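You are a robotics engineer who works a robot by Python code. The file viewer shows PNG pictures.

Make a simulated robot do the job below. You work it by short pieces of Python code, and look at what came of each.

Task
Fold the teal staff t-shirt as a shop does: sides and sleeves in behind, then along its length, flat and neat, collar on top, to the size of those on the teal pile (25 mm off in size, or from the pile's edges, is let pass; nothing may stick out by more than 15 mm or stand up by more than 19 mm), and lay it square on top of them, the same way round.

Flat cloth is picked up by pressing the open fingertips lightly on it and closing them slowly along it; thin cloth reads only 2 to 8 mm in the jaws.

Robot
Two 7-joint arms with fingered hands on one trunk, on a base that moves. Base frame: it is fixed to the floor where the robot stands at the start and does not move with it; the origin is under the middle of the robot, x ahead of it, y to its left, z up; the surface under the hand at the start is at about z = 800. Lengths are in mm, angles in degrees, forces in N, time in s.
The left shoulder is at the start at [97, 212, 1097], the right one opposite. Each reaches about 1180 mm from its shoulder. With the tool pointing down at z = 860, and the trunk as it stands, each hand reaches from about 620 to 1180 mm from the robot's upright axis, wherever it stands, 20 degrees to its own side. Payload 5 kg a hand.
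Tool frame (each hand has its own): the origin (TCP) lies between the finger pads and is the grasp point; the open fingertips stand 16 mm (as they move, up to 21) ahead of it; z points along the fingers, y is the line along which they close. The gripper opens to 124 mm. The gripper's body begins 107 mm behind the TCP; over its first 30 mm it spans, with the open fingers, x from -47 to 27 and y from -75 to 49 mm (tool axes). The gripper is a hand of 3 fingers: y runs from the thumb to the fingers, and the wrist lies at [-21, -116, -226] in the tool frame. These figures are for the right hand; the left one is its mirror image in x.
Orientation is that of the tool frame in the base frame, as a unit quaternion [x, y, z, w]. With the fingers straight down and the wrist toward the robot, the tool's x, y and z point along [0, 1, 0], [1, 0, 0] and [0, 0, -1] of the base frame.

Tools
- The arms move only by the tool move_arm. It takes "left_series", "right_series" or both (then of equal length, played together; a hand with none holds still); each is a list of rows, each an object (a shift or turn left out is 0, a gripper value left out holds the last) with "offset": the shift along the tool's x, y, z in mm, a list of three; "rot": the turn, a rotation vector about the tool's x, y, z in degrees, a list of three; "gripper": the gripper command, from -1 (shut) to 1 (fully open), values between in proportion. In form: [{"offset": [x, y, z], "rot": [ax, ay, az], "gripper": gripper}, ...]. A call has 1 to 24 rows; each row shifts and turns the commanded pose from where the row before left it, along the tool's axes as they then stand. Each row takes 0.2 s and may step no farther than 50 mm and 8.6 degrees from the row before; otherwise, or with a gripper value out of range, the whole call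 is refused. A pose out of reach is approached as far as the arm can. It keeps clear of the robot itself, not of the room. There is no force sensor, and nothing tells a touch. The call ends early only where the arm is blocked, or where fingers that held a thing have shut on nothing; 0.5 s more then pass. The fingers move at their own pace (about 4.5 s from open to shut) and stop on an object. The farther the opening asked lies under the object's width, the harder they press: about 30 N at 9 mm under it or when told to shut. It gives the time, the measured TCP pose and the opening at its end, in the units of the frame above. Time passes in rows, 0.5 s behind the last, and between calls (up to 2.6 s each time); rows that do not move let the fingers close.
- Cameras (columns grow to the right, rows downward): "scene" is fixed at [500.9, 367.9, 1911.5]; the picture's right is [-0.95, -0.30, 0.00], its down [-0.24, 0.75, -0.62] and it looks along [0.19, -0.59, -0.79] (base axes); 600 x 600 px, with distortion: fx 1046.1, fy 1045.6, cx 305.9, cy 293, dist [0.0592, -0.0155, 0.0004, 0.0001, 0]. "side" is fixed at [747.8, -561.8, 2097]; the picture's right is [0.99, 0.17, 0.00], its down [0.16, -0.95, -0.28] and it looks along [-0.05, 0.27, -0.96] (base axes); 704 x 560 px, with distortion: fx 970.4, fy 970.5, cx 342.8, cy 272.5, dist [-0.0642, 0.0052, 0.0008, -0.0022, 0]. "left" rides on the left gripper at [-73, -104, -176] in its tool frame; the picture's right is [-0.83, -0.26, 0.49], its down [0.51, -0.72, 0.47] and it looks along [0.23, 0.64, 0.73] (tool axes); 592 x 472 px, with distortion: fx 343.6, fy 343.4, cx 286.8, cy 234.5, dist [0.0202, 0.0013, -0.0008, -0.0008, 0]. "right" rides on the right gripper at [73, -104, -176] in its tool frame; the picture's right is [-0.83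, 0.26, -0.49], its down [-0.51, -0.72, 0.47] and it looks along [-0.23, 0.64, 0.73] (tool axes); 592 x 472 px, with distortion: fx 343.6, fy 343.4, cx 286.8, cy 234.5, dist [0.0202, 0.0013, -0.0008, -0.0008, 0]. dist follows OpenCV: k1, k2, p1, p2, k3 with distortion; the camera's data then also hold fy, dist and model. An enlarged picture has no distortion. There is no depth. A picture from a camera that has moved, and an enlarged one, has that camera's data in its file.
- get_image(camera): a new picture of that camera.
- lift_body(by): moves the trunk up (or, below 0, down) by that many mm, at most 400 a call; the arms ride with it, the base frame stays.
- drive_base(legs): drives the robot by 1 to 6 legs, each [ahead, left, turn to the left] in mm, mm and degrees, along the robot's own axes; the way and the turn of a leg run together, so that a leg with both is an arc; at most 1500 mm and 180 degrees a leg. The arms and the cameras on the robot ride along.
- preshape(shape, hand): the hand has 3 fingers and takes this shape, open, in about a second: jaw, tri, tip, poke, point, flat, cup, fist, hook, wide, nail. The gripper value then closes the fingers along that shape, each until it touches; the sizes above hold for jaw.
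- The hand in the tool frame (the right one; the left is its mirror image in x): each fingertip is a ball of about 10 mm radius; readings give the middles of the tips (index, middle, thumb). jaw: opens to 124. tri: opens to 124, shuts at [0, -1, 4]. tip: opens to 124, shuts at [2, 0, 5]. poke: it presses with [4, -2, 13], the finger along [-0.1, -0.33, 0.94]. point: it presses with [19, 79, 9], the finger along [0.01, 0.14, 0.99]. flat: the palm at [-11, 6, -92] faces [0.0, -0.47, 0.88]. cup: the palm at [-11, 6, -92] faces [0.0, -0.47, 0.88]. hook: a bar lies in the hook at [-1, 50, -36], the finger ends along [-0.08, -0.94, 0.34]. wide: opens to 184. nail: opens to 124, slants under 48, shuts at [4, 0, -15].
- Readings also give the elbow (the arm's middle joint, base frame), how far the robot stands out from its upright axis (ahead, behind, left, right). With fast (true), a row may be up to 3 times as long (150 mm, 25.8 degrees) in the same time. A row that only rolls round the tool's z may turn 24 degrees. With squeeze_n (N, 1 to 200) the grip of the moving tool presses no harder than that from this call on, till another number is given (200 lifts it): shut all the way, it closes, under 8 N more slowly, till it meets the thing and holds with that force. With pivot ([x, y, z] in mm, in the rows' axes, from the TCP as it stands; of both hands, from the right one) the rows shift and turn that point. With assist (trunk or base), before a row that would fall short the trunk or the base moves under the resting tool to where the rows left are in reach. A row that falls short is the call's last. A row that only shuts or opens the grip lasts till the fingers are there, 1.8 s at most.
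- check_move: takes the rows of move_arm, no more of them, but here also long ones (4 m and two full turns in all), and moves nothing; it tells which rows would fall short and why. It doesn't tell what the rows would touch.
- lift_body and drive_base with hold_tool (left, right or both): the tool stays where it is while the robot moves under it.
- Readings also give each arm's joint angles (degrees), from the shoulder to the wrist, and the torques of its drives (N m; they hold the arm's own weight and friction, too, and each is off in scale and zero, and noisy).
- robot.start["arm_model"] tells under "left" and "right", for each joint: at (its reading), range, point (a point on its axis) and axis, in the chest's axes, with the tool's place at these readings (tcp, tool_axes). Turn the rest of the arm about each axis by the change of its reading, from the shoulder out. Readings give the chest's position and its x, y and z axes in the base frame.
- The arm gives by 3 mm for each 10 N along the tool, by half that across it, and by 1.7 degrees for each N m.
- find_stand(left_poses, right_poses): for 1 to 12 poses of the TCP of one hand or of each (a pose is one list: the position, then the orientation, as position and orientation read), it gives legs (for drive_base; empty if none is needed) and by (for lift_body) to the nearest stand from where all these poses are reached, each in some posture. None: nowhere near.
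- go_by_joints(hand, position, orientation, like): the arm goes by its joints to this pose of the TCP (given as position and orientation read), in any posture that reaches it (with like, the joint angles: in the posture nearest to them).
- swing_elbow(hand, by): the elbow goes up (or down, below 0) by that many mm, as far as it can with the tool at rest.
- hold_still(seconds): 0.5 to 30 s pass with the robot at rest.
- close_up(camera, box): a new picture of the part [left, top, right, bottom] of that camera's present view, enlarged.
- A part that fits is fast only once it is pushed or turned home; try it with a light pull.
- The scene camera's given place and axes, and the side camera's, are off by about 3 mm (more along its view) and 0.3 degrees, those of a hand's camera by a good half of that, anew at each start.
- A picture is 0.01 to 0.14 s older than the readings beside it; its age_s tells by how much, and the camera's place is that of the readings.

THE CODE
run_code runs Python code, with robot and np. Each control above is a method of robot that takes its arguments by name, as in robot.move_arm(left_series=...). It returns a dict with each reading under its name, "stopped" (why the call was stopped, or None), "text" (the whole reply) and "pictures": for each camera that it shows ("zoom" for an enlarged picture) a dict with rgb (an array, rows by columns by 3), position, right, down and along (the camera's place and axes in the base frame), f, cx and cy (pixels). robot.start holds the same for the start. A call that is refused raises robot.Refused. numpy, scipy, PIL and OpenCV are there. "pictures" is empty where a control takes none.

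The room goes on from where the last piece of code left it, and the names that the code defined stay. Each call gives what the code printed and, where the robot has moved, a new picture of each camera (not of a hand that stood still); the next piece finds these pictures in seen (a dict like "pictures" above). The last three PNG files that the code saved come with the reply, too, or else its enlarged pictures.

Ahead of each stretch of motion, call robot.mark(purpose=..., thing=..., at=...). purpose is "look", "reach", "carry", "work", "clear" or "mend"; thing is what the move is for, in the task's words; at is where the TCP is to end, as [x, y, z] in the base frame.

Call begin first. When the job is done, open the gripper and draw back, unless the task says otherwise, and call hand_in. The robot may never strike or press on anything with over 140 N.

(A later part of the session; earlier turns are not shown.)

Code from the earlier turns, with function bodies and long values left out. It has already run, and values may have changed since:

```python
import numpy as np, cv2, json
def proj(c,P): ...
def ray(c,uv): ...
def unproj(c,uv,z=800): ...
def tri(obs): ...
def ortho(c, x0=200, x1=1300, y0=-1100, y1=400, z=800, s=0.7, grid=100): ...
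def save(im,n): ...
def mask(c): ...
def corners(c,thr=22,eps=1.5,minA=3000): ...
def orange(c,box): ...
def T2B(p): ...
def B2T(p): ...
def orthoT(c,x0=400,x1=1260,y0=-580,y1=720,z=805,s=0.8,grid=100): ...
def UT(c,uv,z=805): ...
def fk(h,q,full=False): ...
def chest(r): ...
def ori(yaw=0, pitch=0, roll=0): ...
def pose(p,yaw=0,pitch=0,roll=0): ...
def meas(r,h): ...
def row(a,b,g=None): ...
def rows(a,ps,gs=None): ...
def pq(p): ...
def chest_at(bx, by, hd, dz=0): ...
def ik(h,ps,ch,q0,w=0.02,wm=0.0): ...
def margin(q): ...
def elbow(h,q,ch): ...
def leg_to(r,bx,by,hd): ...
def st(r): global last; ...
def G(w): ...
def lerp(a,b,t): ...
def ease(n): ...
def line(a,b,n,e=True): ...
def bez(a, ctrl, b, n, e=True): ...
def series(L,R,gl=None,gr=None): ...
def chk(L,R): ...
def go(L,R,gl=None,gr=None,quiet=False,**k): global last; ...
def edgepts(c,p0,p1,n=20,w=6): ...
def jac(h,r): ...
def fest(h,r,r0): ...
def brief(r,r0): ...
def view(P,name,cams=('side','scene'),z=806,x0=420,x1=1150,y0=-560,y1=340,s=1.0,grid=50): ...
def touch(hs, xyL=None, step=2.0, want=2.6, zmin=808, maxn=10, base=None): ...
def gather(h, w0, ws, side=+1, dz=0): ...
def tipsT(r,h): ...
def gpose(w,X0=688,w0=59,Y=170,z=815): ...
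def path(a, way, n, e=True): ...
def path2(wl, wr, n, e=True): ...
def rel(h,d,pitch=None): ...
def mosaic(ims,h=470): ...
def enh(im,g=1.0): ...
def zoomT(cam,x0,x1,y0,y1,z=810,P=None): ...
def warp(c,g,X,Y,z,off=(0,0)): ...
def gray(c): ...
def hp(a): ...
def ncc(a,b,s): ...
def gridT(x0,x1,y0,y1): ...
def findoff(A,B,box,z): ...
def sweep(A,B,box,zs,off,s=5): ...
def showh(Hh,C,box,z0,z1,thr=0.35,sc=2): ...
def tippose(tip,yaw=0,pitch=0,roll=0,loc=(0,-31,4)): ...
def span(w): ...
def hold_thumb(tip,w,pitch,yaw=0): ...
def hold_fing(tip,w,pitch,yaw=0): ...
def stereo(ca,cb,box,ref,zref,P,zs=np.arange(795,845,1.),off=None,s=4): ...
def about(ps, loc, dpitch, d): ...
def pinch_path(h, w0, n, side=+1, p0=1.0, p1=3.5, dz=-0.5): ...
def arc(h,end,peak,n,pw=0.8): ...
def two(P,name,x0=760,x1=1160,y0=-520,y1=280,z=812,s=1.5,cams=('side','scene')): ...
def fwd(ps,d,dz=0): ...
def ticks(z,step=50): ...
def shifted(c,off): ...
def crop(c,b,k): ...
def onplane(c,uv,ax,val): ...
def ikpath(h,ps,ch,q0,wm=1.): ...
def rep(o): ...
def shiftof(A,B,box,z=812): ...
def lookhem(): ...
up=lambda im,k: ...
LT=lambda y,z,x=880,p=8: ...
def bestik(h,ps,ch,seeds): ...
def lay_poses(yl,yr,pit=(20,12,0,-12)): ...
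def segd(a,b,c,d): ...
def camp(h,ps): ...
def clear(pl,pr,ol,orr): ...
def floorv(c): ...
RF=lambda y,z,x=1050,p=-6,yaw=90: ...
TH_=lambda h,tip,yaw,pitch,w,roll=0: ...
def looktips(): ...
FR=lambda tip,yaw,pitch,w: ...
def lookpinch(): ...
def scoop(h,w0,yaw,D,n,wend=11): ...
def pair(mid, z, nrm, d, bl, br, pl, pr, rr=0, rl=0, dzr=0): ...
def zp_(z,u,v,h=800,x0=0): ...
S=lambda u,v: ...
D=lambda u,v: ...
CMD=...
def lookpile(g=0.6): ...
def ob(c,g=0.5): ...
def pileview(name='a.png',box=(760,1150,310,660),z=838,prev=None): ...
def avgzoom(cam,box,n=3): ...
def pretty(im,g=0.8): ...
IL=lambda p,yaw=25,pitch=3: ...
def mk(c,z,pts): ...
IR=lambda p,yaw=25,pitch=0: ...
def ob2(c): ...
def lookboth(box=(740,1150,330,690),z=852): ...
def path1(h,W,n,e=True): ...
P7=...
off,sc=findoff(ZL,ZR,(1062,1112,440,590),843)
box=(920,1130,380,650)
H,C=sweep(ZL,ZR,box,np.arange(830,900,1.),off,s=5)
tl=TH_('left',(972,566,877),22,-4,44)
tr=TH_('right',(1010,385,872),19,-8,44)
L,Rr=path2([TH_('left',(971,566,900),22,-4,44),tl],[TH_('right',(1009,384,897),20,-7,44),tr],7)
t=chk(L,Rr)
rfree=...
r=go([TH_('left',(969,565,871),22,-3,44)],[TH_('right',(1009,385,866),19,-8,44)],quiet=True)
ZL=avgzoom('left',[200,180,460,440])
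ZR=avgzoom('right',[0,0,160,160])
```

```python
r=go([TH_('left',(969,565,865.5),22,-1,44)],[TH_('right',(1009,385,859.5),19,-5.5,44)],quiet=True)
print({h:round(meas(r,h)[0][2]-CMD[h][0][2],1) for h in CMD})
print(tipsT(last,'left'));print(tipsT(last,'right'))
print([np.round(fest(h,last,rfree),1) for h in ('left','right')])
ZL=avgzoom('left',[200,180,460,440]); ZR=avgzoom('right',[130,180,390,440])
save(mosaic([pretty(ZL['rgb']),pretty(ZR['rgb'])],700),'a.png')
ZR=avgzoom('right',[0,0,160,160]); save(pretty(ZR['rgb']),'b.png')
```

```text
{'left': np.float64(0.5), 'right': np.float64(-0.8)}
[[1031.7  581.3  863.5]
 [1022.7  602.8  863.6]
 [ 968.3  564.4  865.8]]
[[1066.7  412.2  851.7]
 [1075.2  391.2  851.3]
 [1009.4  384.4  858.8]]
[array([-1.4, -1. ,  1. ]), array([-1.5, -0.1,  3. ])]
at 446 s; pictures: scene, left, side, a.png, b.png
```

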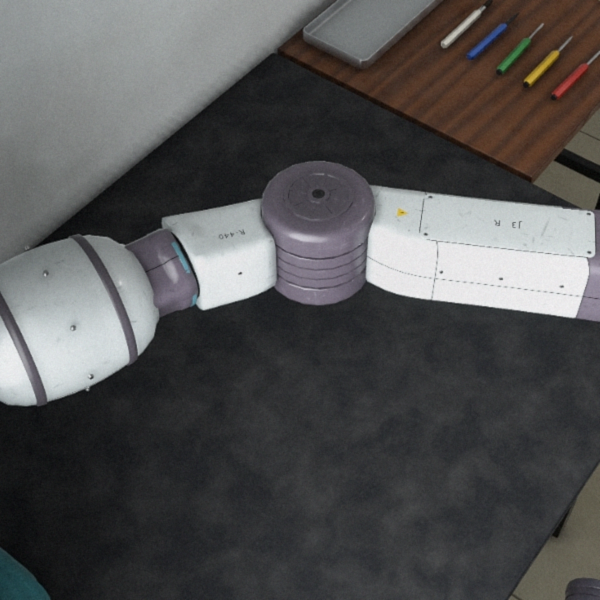

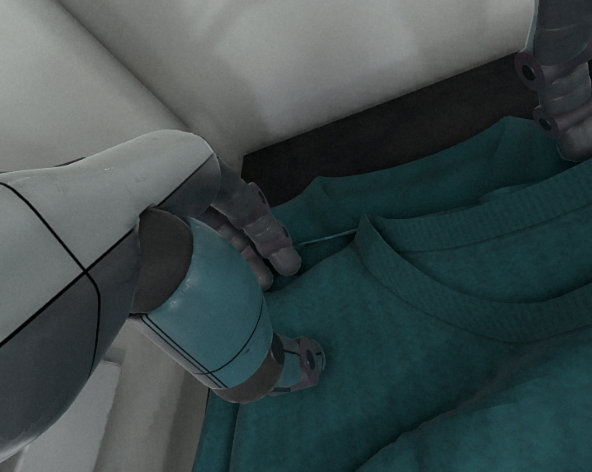

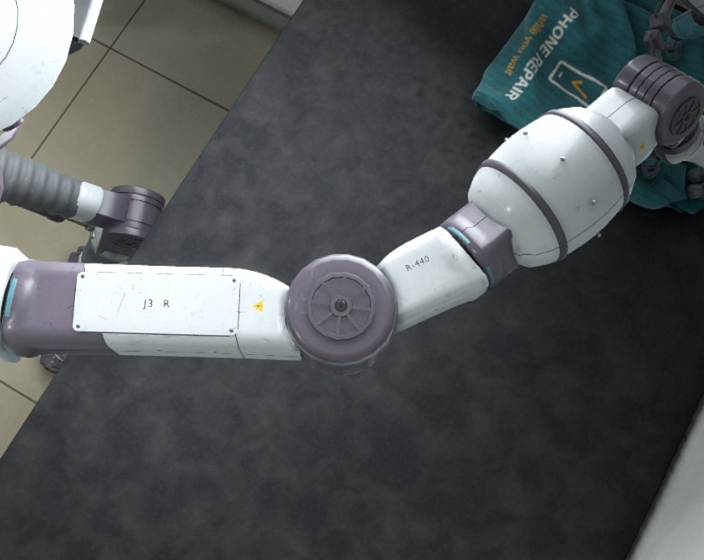

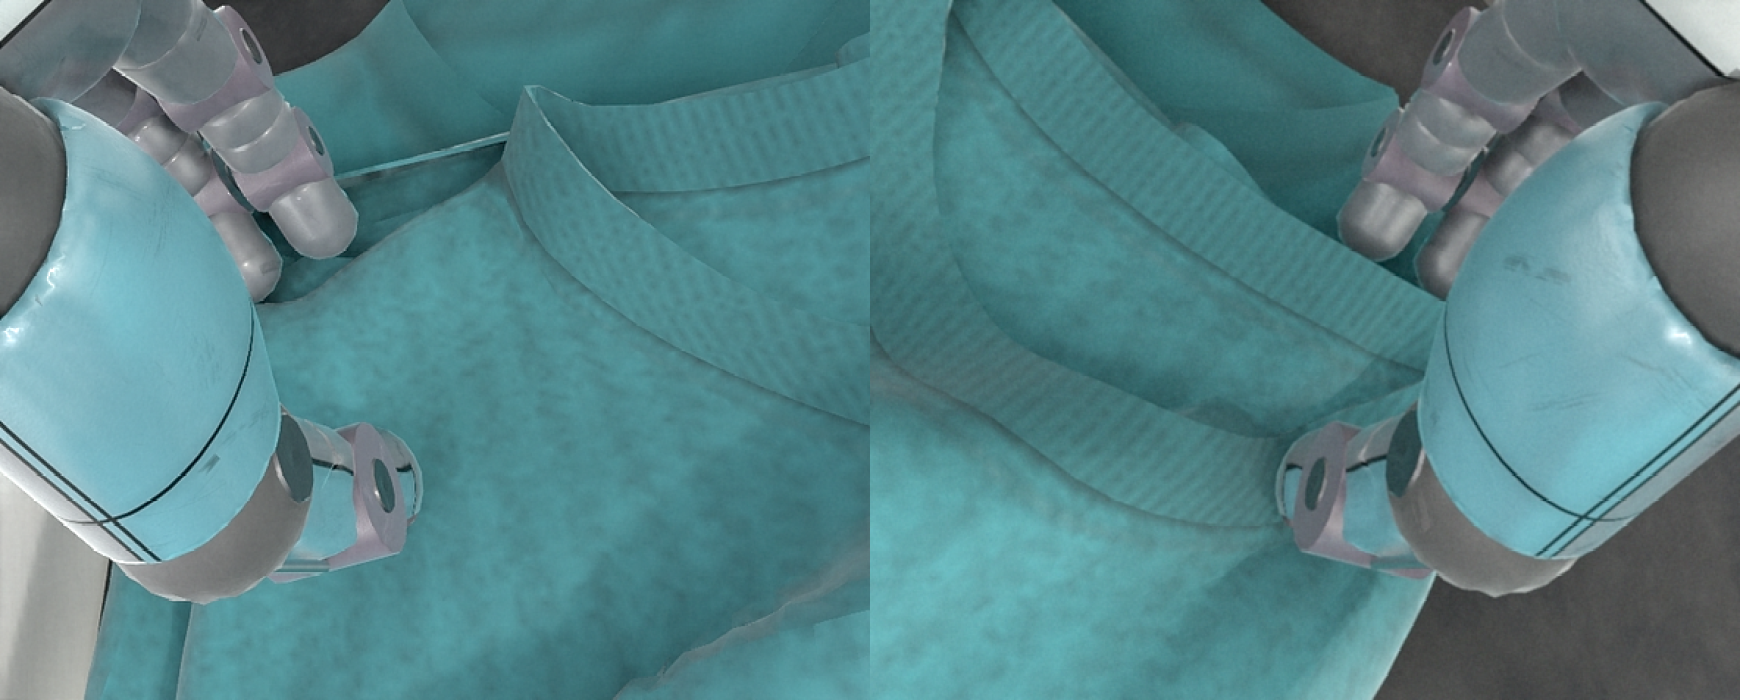

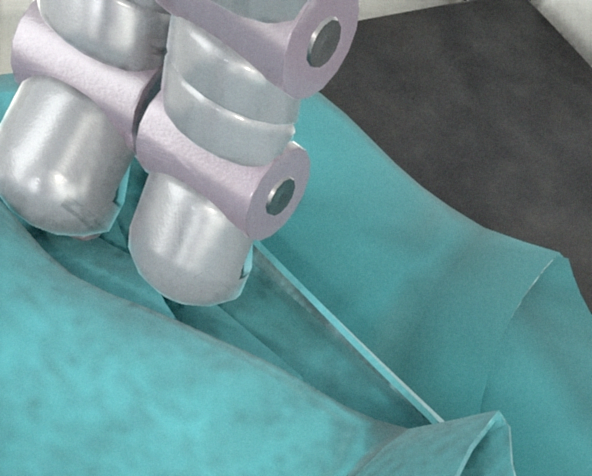

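```python
l0=TH_('left',(969,565,862.5),22,0.5,44)
robot.mark(purpose='reach',thing='teal staff t-shirt, pinch both shoulders',at=np.round(l0[0]).tolist())
L=[l0]+line(l0,fwd(l0,1,0.5),10,False); Rr=[CMD['right']]+line(CMD['right'],fwd(CMD['right'],5,0.0),10,False)
r=go(L+[L[-1]]*3,Rr+[Rr[-1]]*3,gl=[None]+[0]*13,gr=[None]+[0]*13)
print(tipsT(last,'left'));print(tipsT(last,'right'))
ZL=avgzoom('left',[200,180,460,440]); ZR=avgzoom('right',[130,180,390,440])
save(mosaic([pretty(ZL['rgb']),pretty(ZR['rgb'])],700),'a.png')
ZR=avgzoom('right',[0,0,160,160]); save(pretty(ZR['rgb']),'b.png')
```

```text
t 451.9 stopped None base [183.0, -108.0] 18.8 chest z 1107.0
  left [999.5, 576.5, 867.6] ypr [22.1, -0.4, -0.1] w 0.0 q [134.0, 46.0, -105.0, 69.0, 79.0, -50.0, 33.0]
     tips [[-9.5, 5.4, 6.1], [14.6, 2.5, 4.0], [-0.3, -12.5, 4.0]] tq [40.12, -3.62, 20.17, -4.87, -0.12, 1.62, -0.39]
  right [1044.5, 397.1, 861.4] ypr [19.1, 5.6, -0.1] w 0.0 q [125.0, -5.0, -88.0, 46.0, 63.0, -72.0, 54.0]
     tips [[9.5, 5.1, 6.3], [-10.5, 3.6, 5.5], [0.8, -12.0, 5.2]] tq [56.13, 0.11, 7.26, 1.21, -1.2, 0.71, 0.41]
  lag {'left': [-0.5, -1.0, 0.3], 'right': [-0.1, -0.2, 1.0]}
[[1008.1  569.7  861.6]
 [ 996.4  591.   863.6]
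 [ 988.1  571.5  863.5]]
[[1045.6  407.5  854.6]
 [1050.8  388.2  855.6]
 [1032.5  393.8  857.4]]
at 454 s; pictures: scene, right, left, side, a.png, b.png
```

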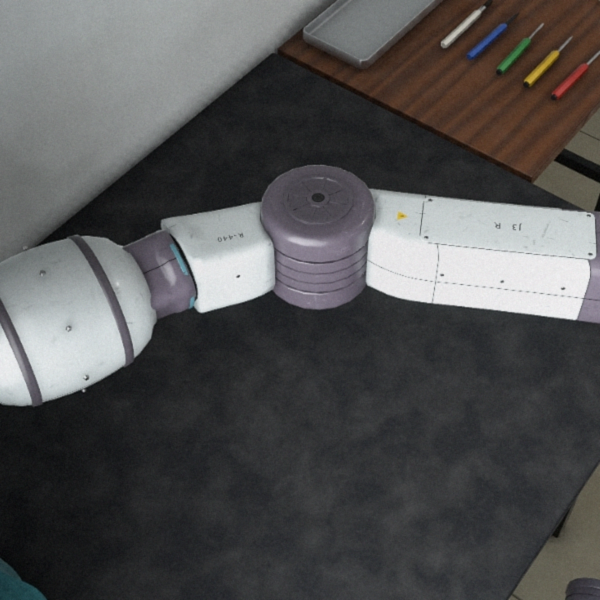

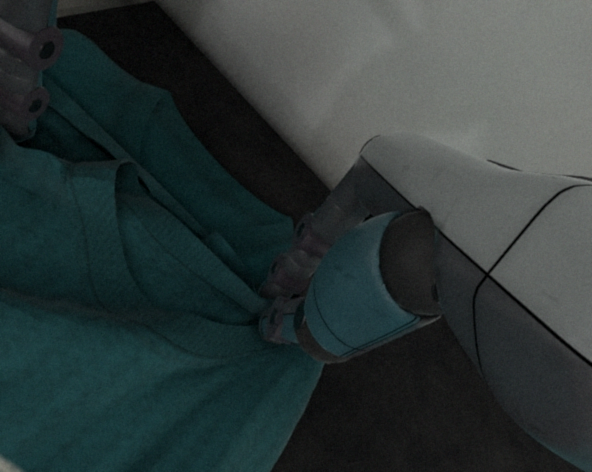

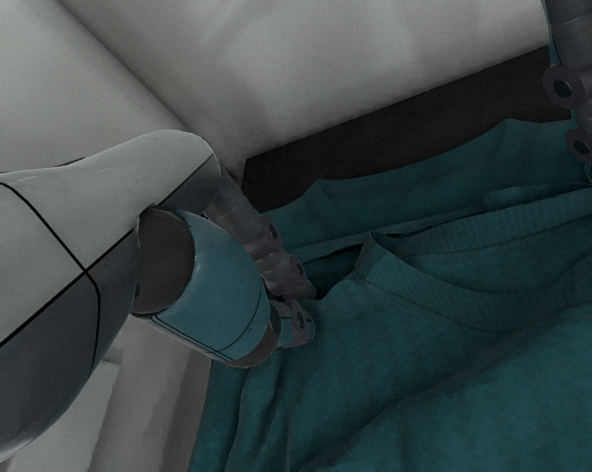

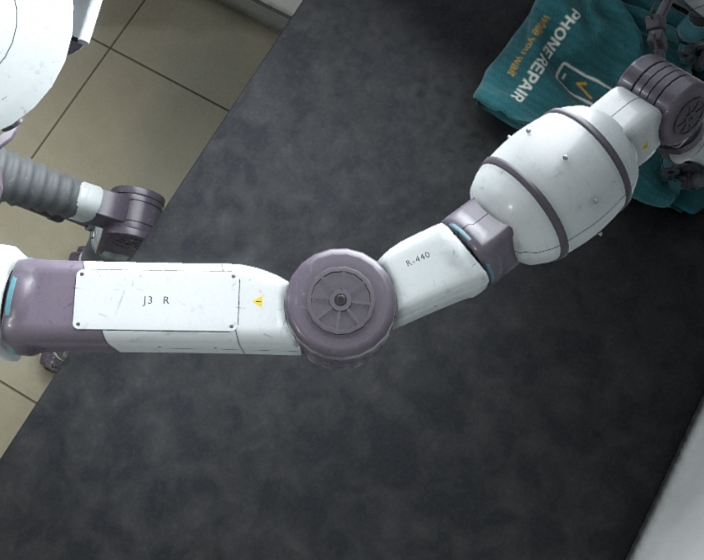

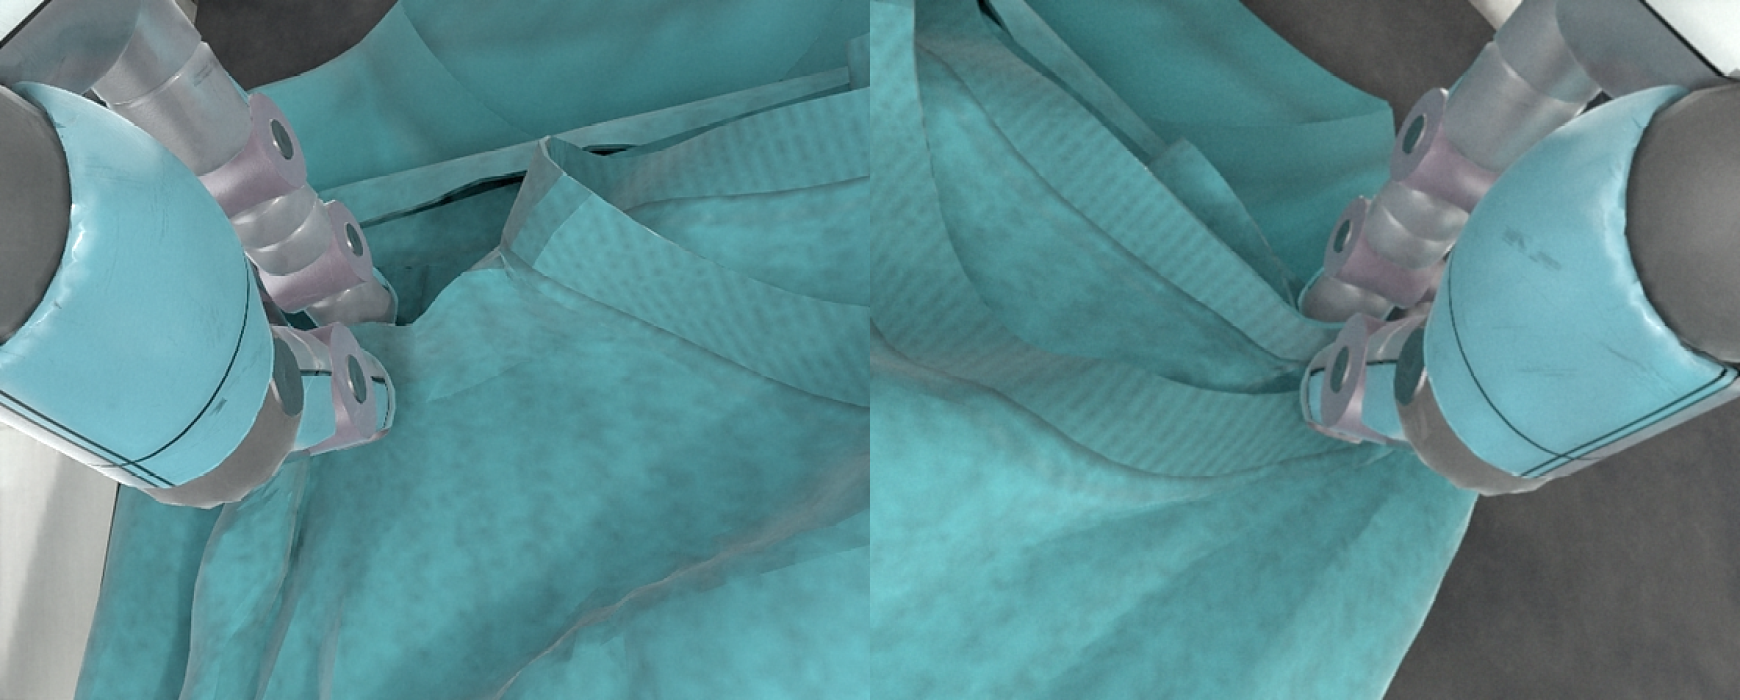

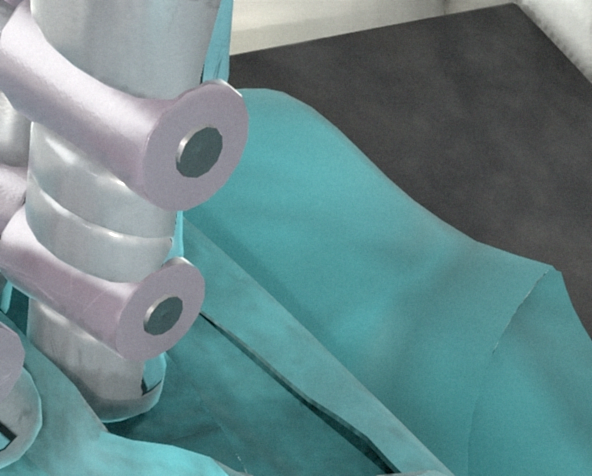

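```python
tl=pose([1006,580,893],22,0); tr=pose([1049,401,888],20,-4)
robot.mark(purpose='work',thing='teal staff t-shirt, draw the upper half flat',at=np.round(tl[0]).tolist())
L,Rr=path2([tl],[tr],6)
r=go(L,Rr)
ZL=avgzoom('left',[180,160,480,460]); ZR=avgzoom('right',[0,0,390,440])
save(mosaic([pretty(ZL['rgb']),pretty(ZR['rgb'])],800),'a.png')
ZR=avgzoom('right',[0,40,160,200]); save(pretty(ZR['rgb']),'b.png')
```

```text
t 455.9 stopped None base [183.0, -108.0] 18.8 chest z 1106.9
  left [1005.6, 579.4, 893.3] ypr [22.1, 0.0, 0.0] w 0.0 q [135.0, 45.0, -104.0, 67.0, 81.0, -53.0, 31.0]
     tips [[-9.5, 5.4, 6.1], [14.6, 2.5, 4.0], [-0.3, -12.5, 4.0]] tq [42.24, -1.67, 20.1, -6.51, -0.07, 1.8, -0.79]
  right [1049.1, 400.3, 886.4] ypr [20.0, 4.3, -0.1] w 0.0 q [126.0, -5.0, -86.0, 45.0, 62.0, -72.0, 52.0]
     tips [[9.5, 5.1, 6.3], [-10.5, 3.6, 5.5], [0.8, -12.0, 5.2]] tq [60.63, 0.71, 7.97, 1.39, -1.24, 0.62, 0.26]
  lag {'left': [-0.4, -0.6, 0.3], 'right': [0.1, -0.7, -1.6]}
at 456 s; pictures: scene, right, left, side, a.png, b.png
```

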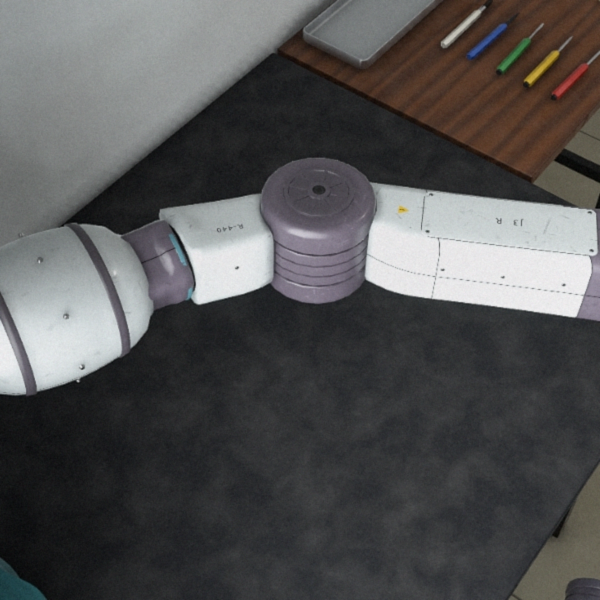

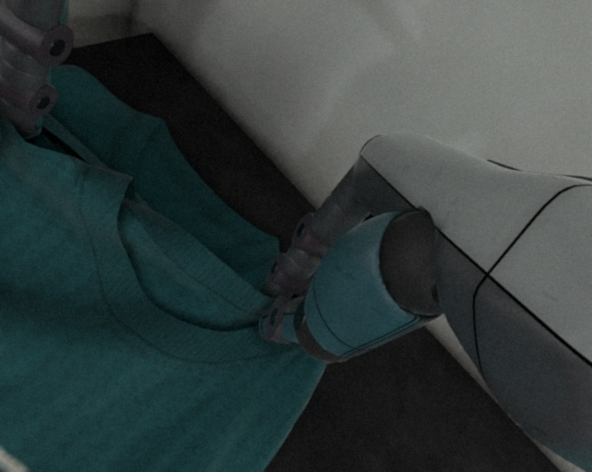

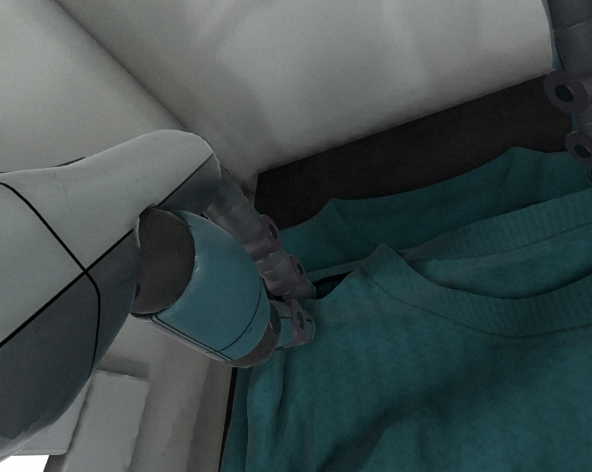

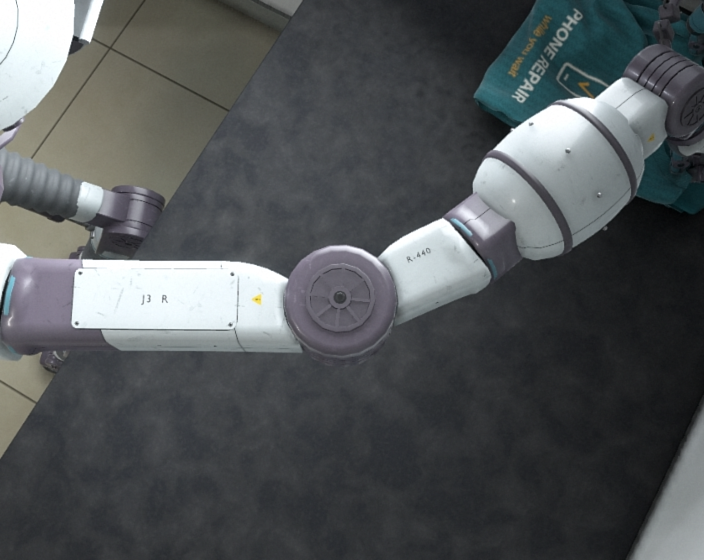

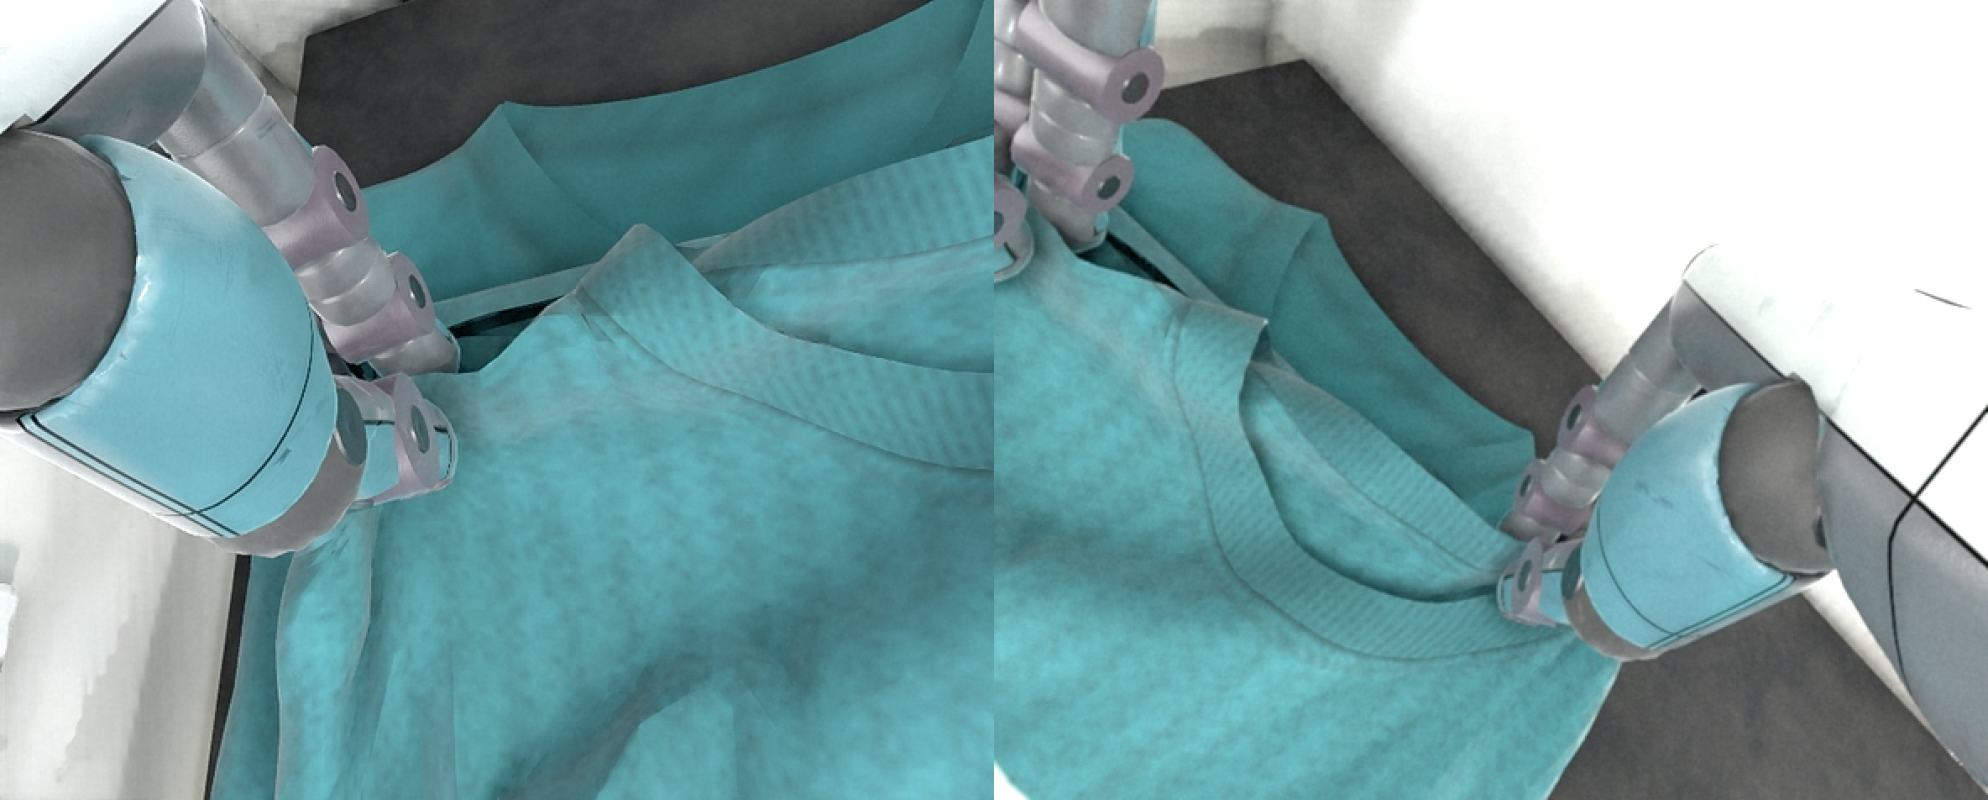

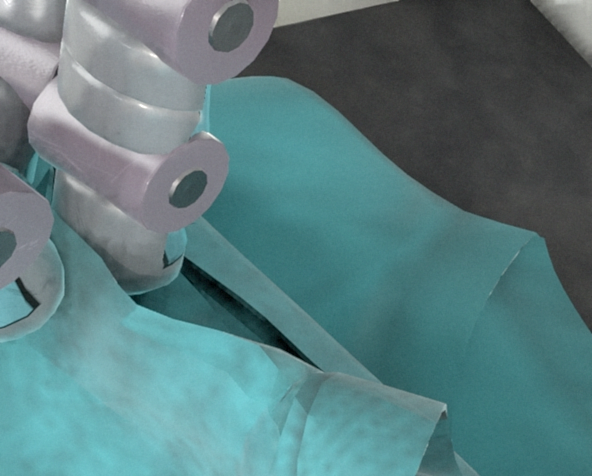

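```python
P8={c:robot.get_image(camera=c)['pictures'][c] for c in ('left','right')}
ZL8=avgzoom('left',[170,150,490,472]); ZS8=robot.close_up(camera='side',box=[440,0,704,250])['pictures']['zoom']
save(np.hstack([orthoT(dict(c,rgb=pretty(c['rgb'])),900,1140,470,690,848,3.5,25) for c in (P7['left'],ZL8)]),'a.png')
Z=avgzoom('left',[240,240,360,360]); Z2=avgzoom('right',[0,80,100,180])
save(mosaic([pretty(Z['rgb'],0.6),pretty(Z2['rgb'],0.6)],700),'b.png')
save(np.hstack([orthoT(dict(c,rgb=pretty(c['rgb'])),730,1150,290,700,848,2,25) for c in (P7['zoom'],ZS8)]),'c.png')
```

```text
at 456 s; pictures: a.png, b.png, c.png
```

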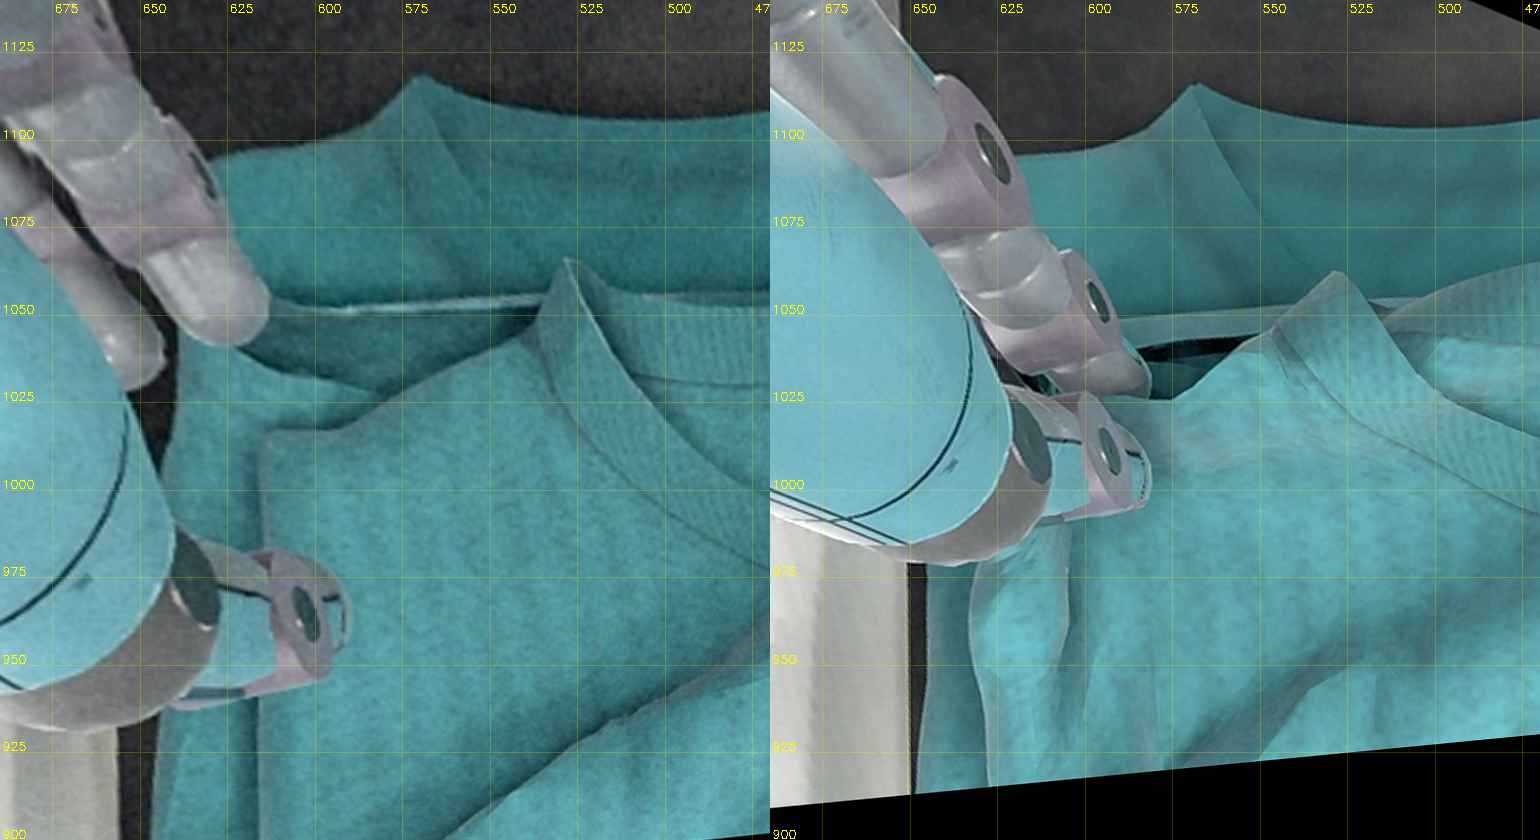

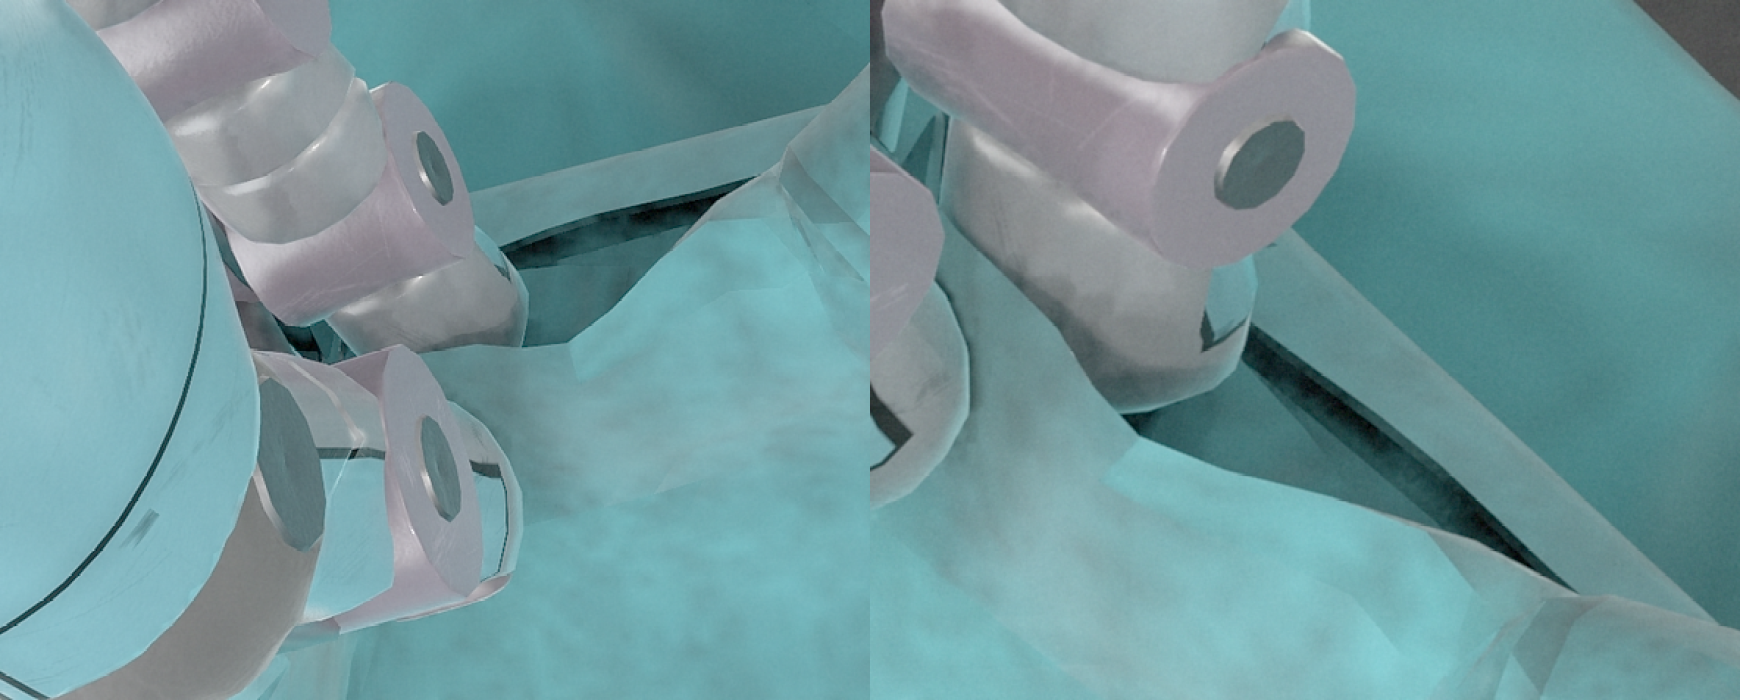

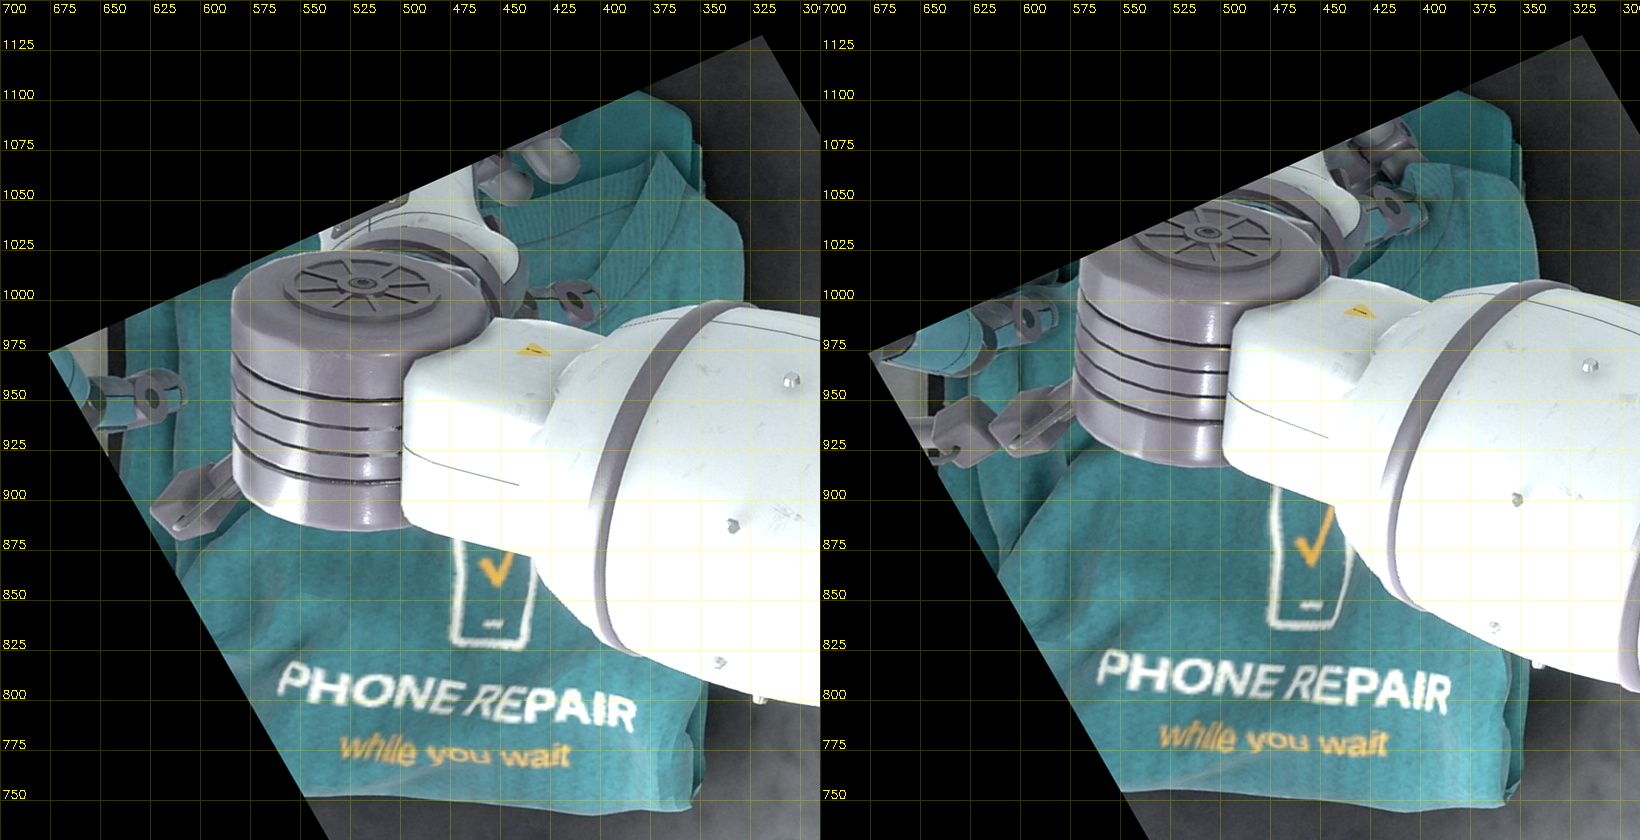

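```python
tl=pose([1062,603,897],22,2); tr=pose([1087,426,892],22,1)
robot.mark(purpose='work',thing='teal staff t-shirt, draw the upper half flat',at=np.round(tl[0]).tolist())
L,Rr=path2([pose([1030,592,902],22,1),tl],[pose([1065,413,897],21,-1),tr],10)
t=chk(L,Rr)
if 'every row' in t:
    r=go(L,Rr)
    ZL9=avgzoom('left',[170,100,592,472]); ZR9=avgzoom('right',[0,0,390,472])
    save(mosaic([pretty(ZL9['rgb']),pretty(ZR9['rgb'])],800),'a.png')
    ZS9=robot.close_up(camera='side',box=[440,0,704,250])['pictures']['zoom']
    save(np.hstack([orthoT(dict(c,rgb=pretty(c['rgb'])),730,1150,290,700,848,2,25) for c in (ZL9,ZS9)]),'c.png')
```

```text
every row is in reach
left fingertips at the last pose, as now bent (base frame): [[1210.0, 189.0, 891.0], [1207.0, 214.0, 893.0], [1192.0, 197.0, 893.0]]
right fingertips at the last pose, as now bent (base frame): [[1172.0, 34.0, 885.0], [1171.0, 14.0, 885.0], [1156.0, 24.0, 885.0]]
t 458.3 stopped None base [183.0, -108.0] 18.8 chest z 1107.8
  left [1061.9, 602.3, 897.1] ypr [22.1, -1.8, 0.3] w 0.0 q [132.0, 37.0, -102.0, 52.0, 85.0, -50.0, 22.0]
     tips [[-9.5, 5.4, 6.1], [14.6, 2.5, 4.0], [-0.3, -12.5, 4.0]] tq [46.42, -2.45, 16.25, -4.61, 0.15, 2.26, -0.42]
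  right [1087.5, 425.5, 890.5] ypr [22.1, -1.1, 0.2] w 0.0 q [126.0, -10.0, -86.0, 34.0, 60.0, -64.0, 46.0]
     tips [[9.5, 5.1, 6.3], [-10.5, 3.6, 5.5], [0.8, -12.0, 5.2]] tq [59.54, -0.9, 6.6, 1.09, -1.16, 0.85, 0.21]
  lag {'left': [-0.1, -0.7, 0.1], 'right': [0.5, -0.5, -1.5]}
at 459 s; pictures: scene, right, left, side, a.png, c.png
```

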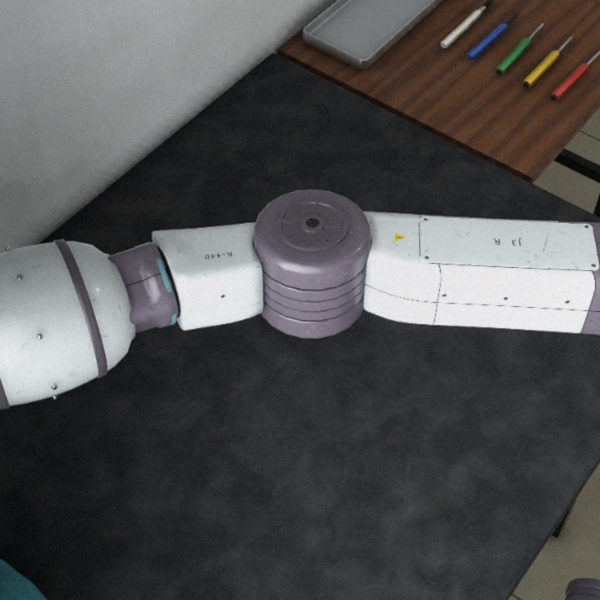

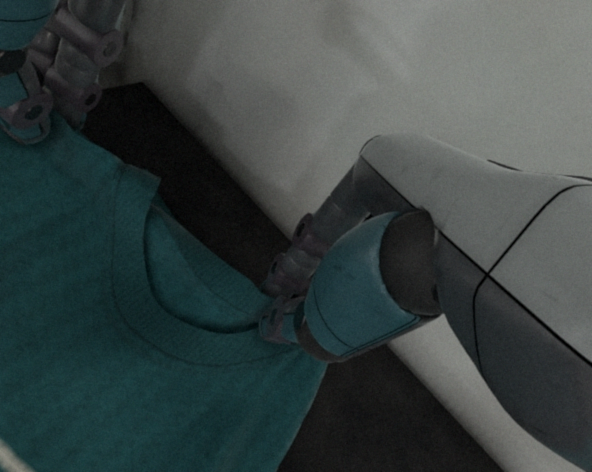

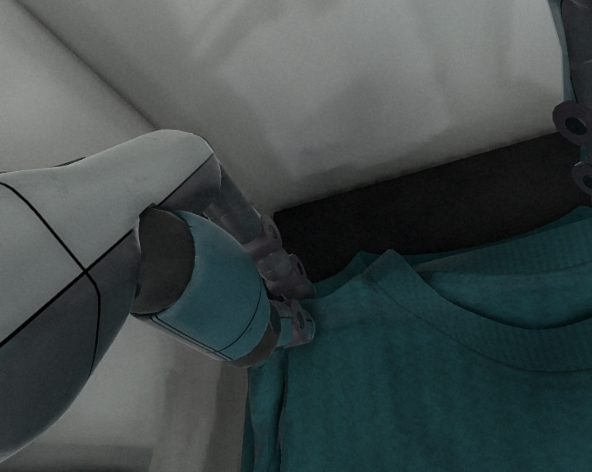

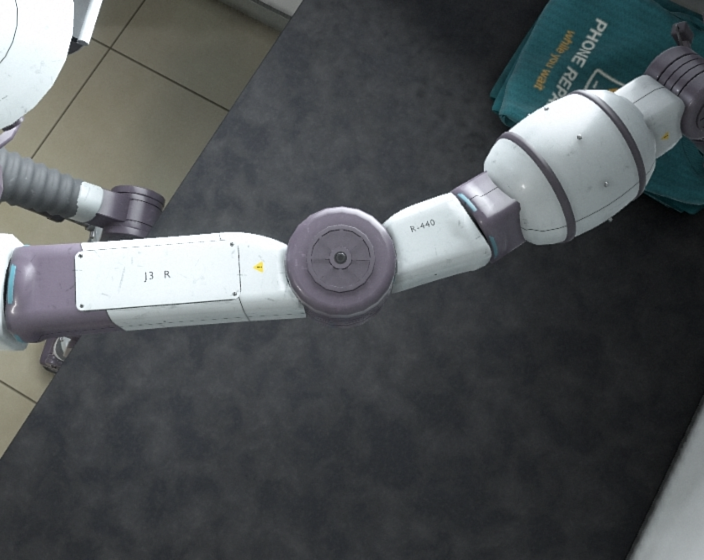

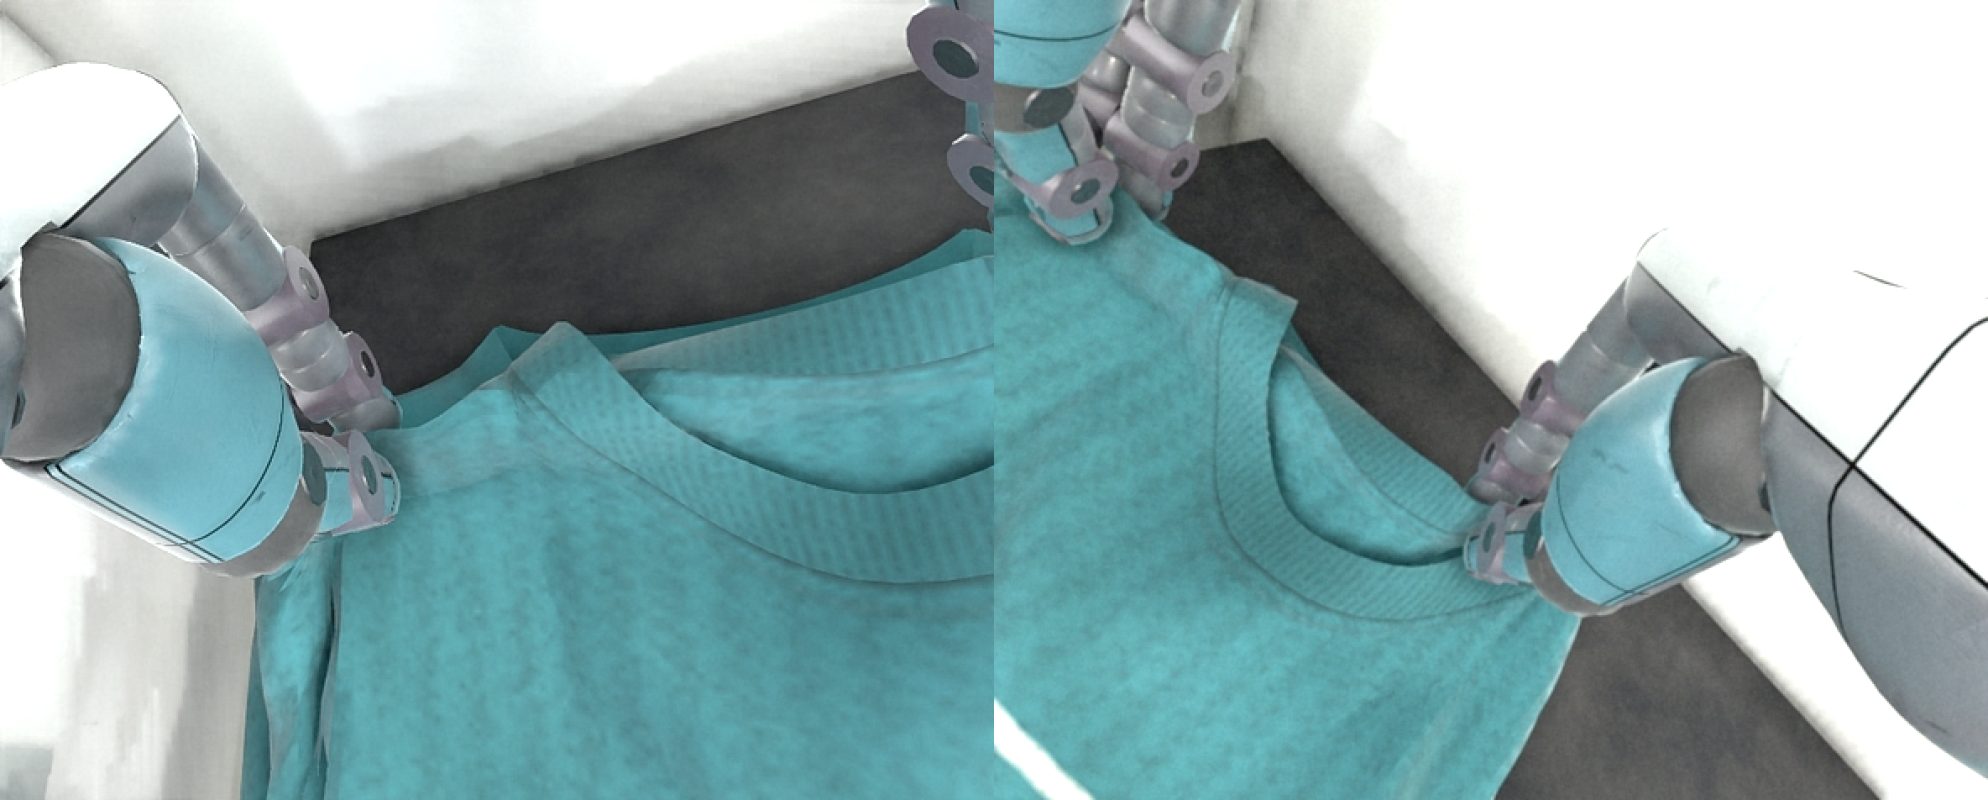

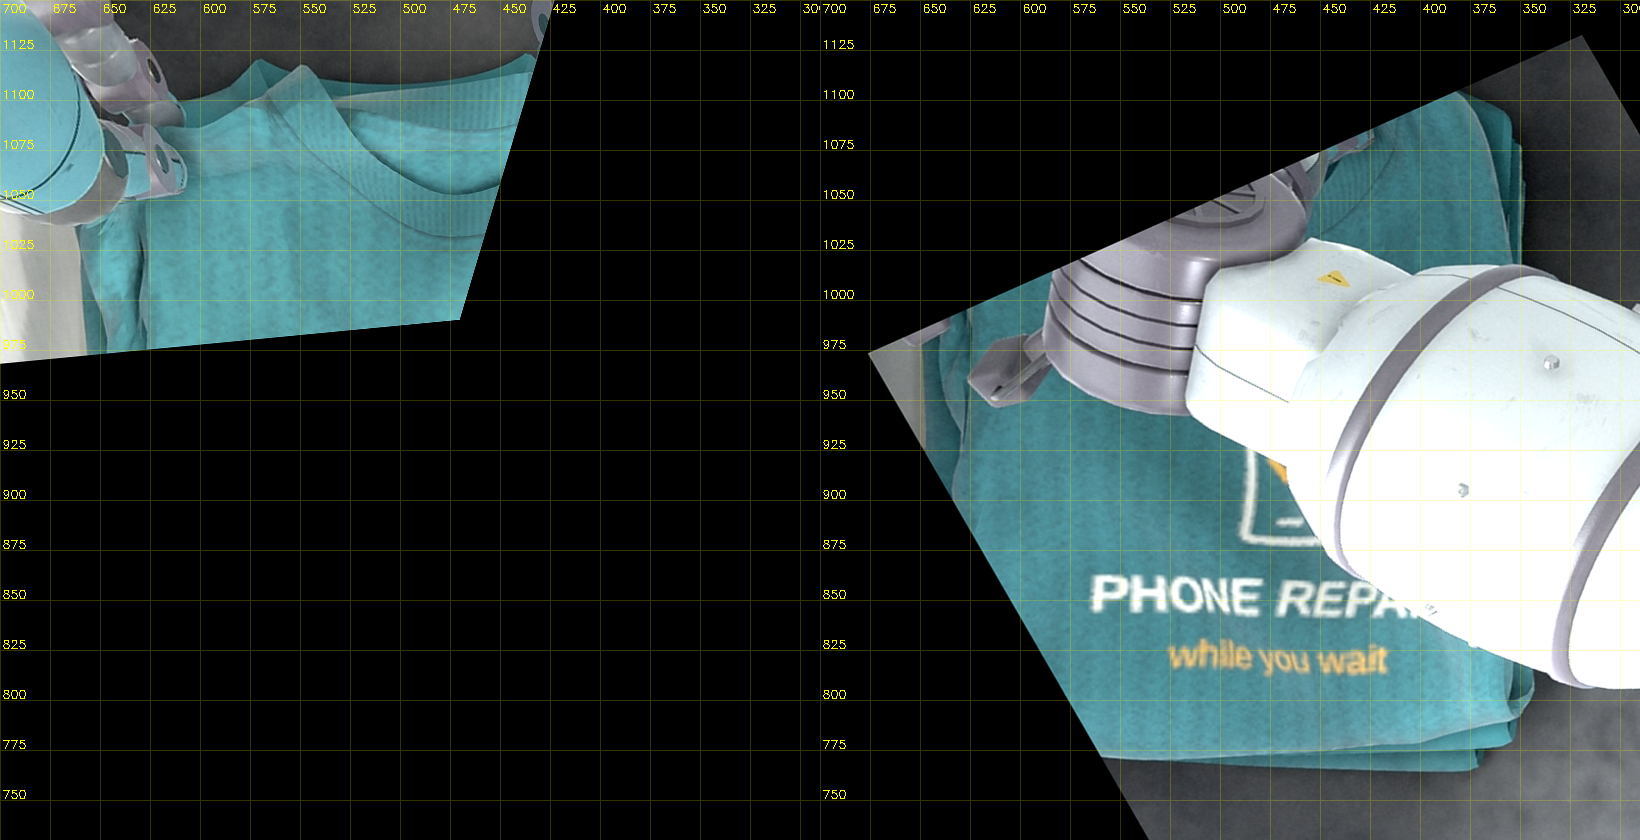

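```python
Z1=avgzoom('left',[492,150,592,270]); Z2=avgzoom('right',[200,240,340,400])
save(mosaic([pretty(Z1['rgb'],0.6),pretty(Z2['rgb'],0.6)],700),'a.png')
Z3=avgzoom('side',[470,40,590,160]); Z4=avgzoom('side',[604,130,704,230]); Z5=avgzoom('scene',[0,520,80,600])
save(mosaic([pretty(Z3['rgb'],0.7),pretty(Z4['rgb'],0.7),pretty(Z5['rgb'],0.7)],600),'b.png')
Z6=avgzoom('left',[220,330,340,472]); Z7=avgzoom('side',[600,0,704,70])
save(mosaic([pretty(Z6['rgb'],0.7),pretty(Z7['rgb'],0.7)],700),'c.png')
```

```text
at 459 s; pictures: a.png, c.png
```

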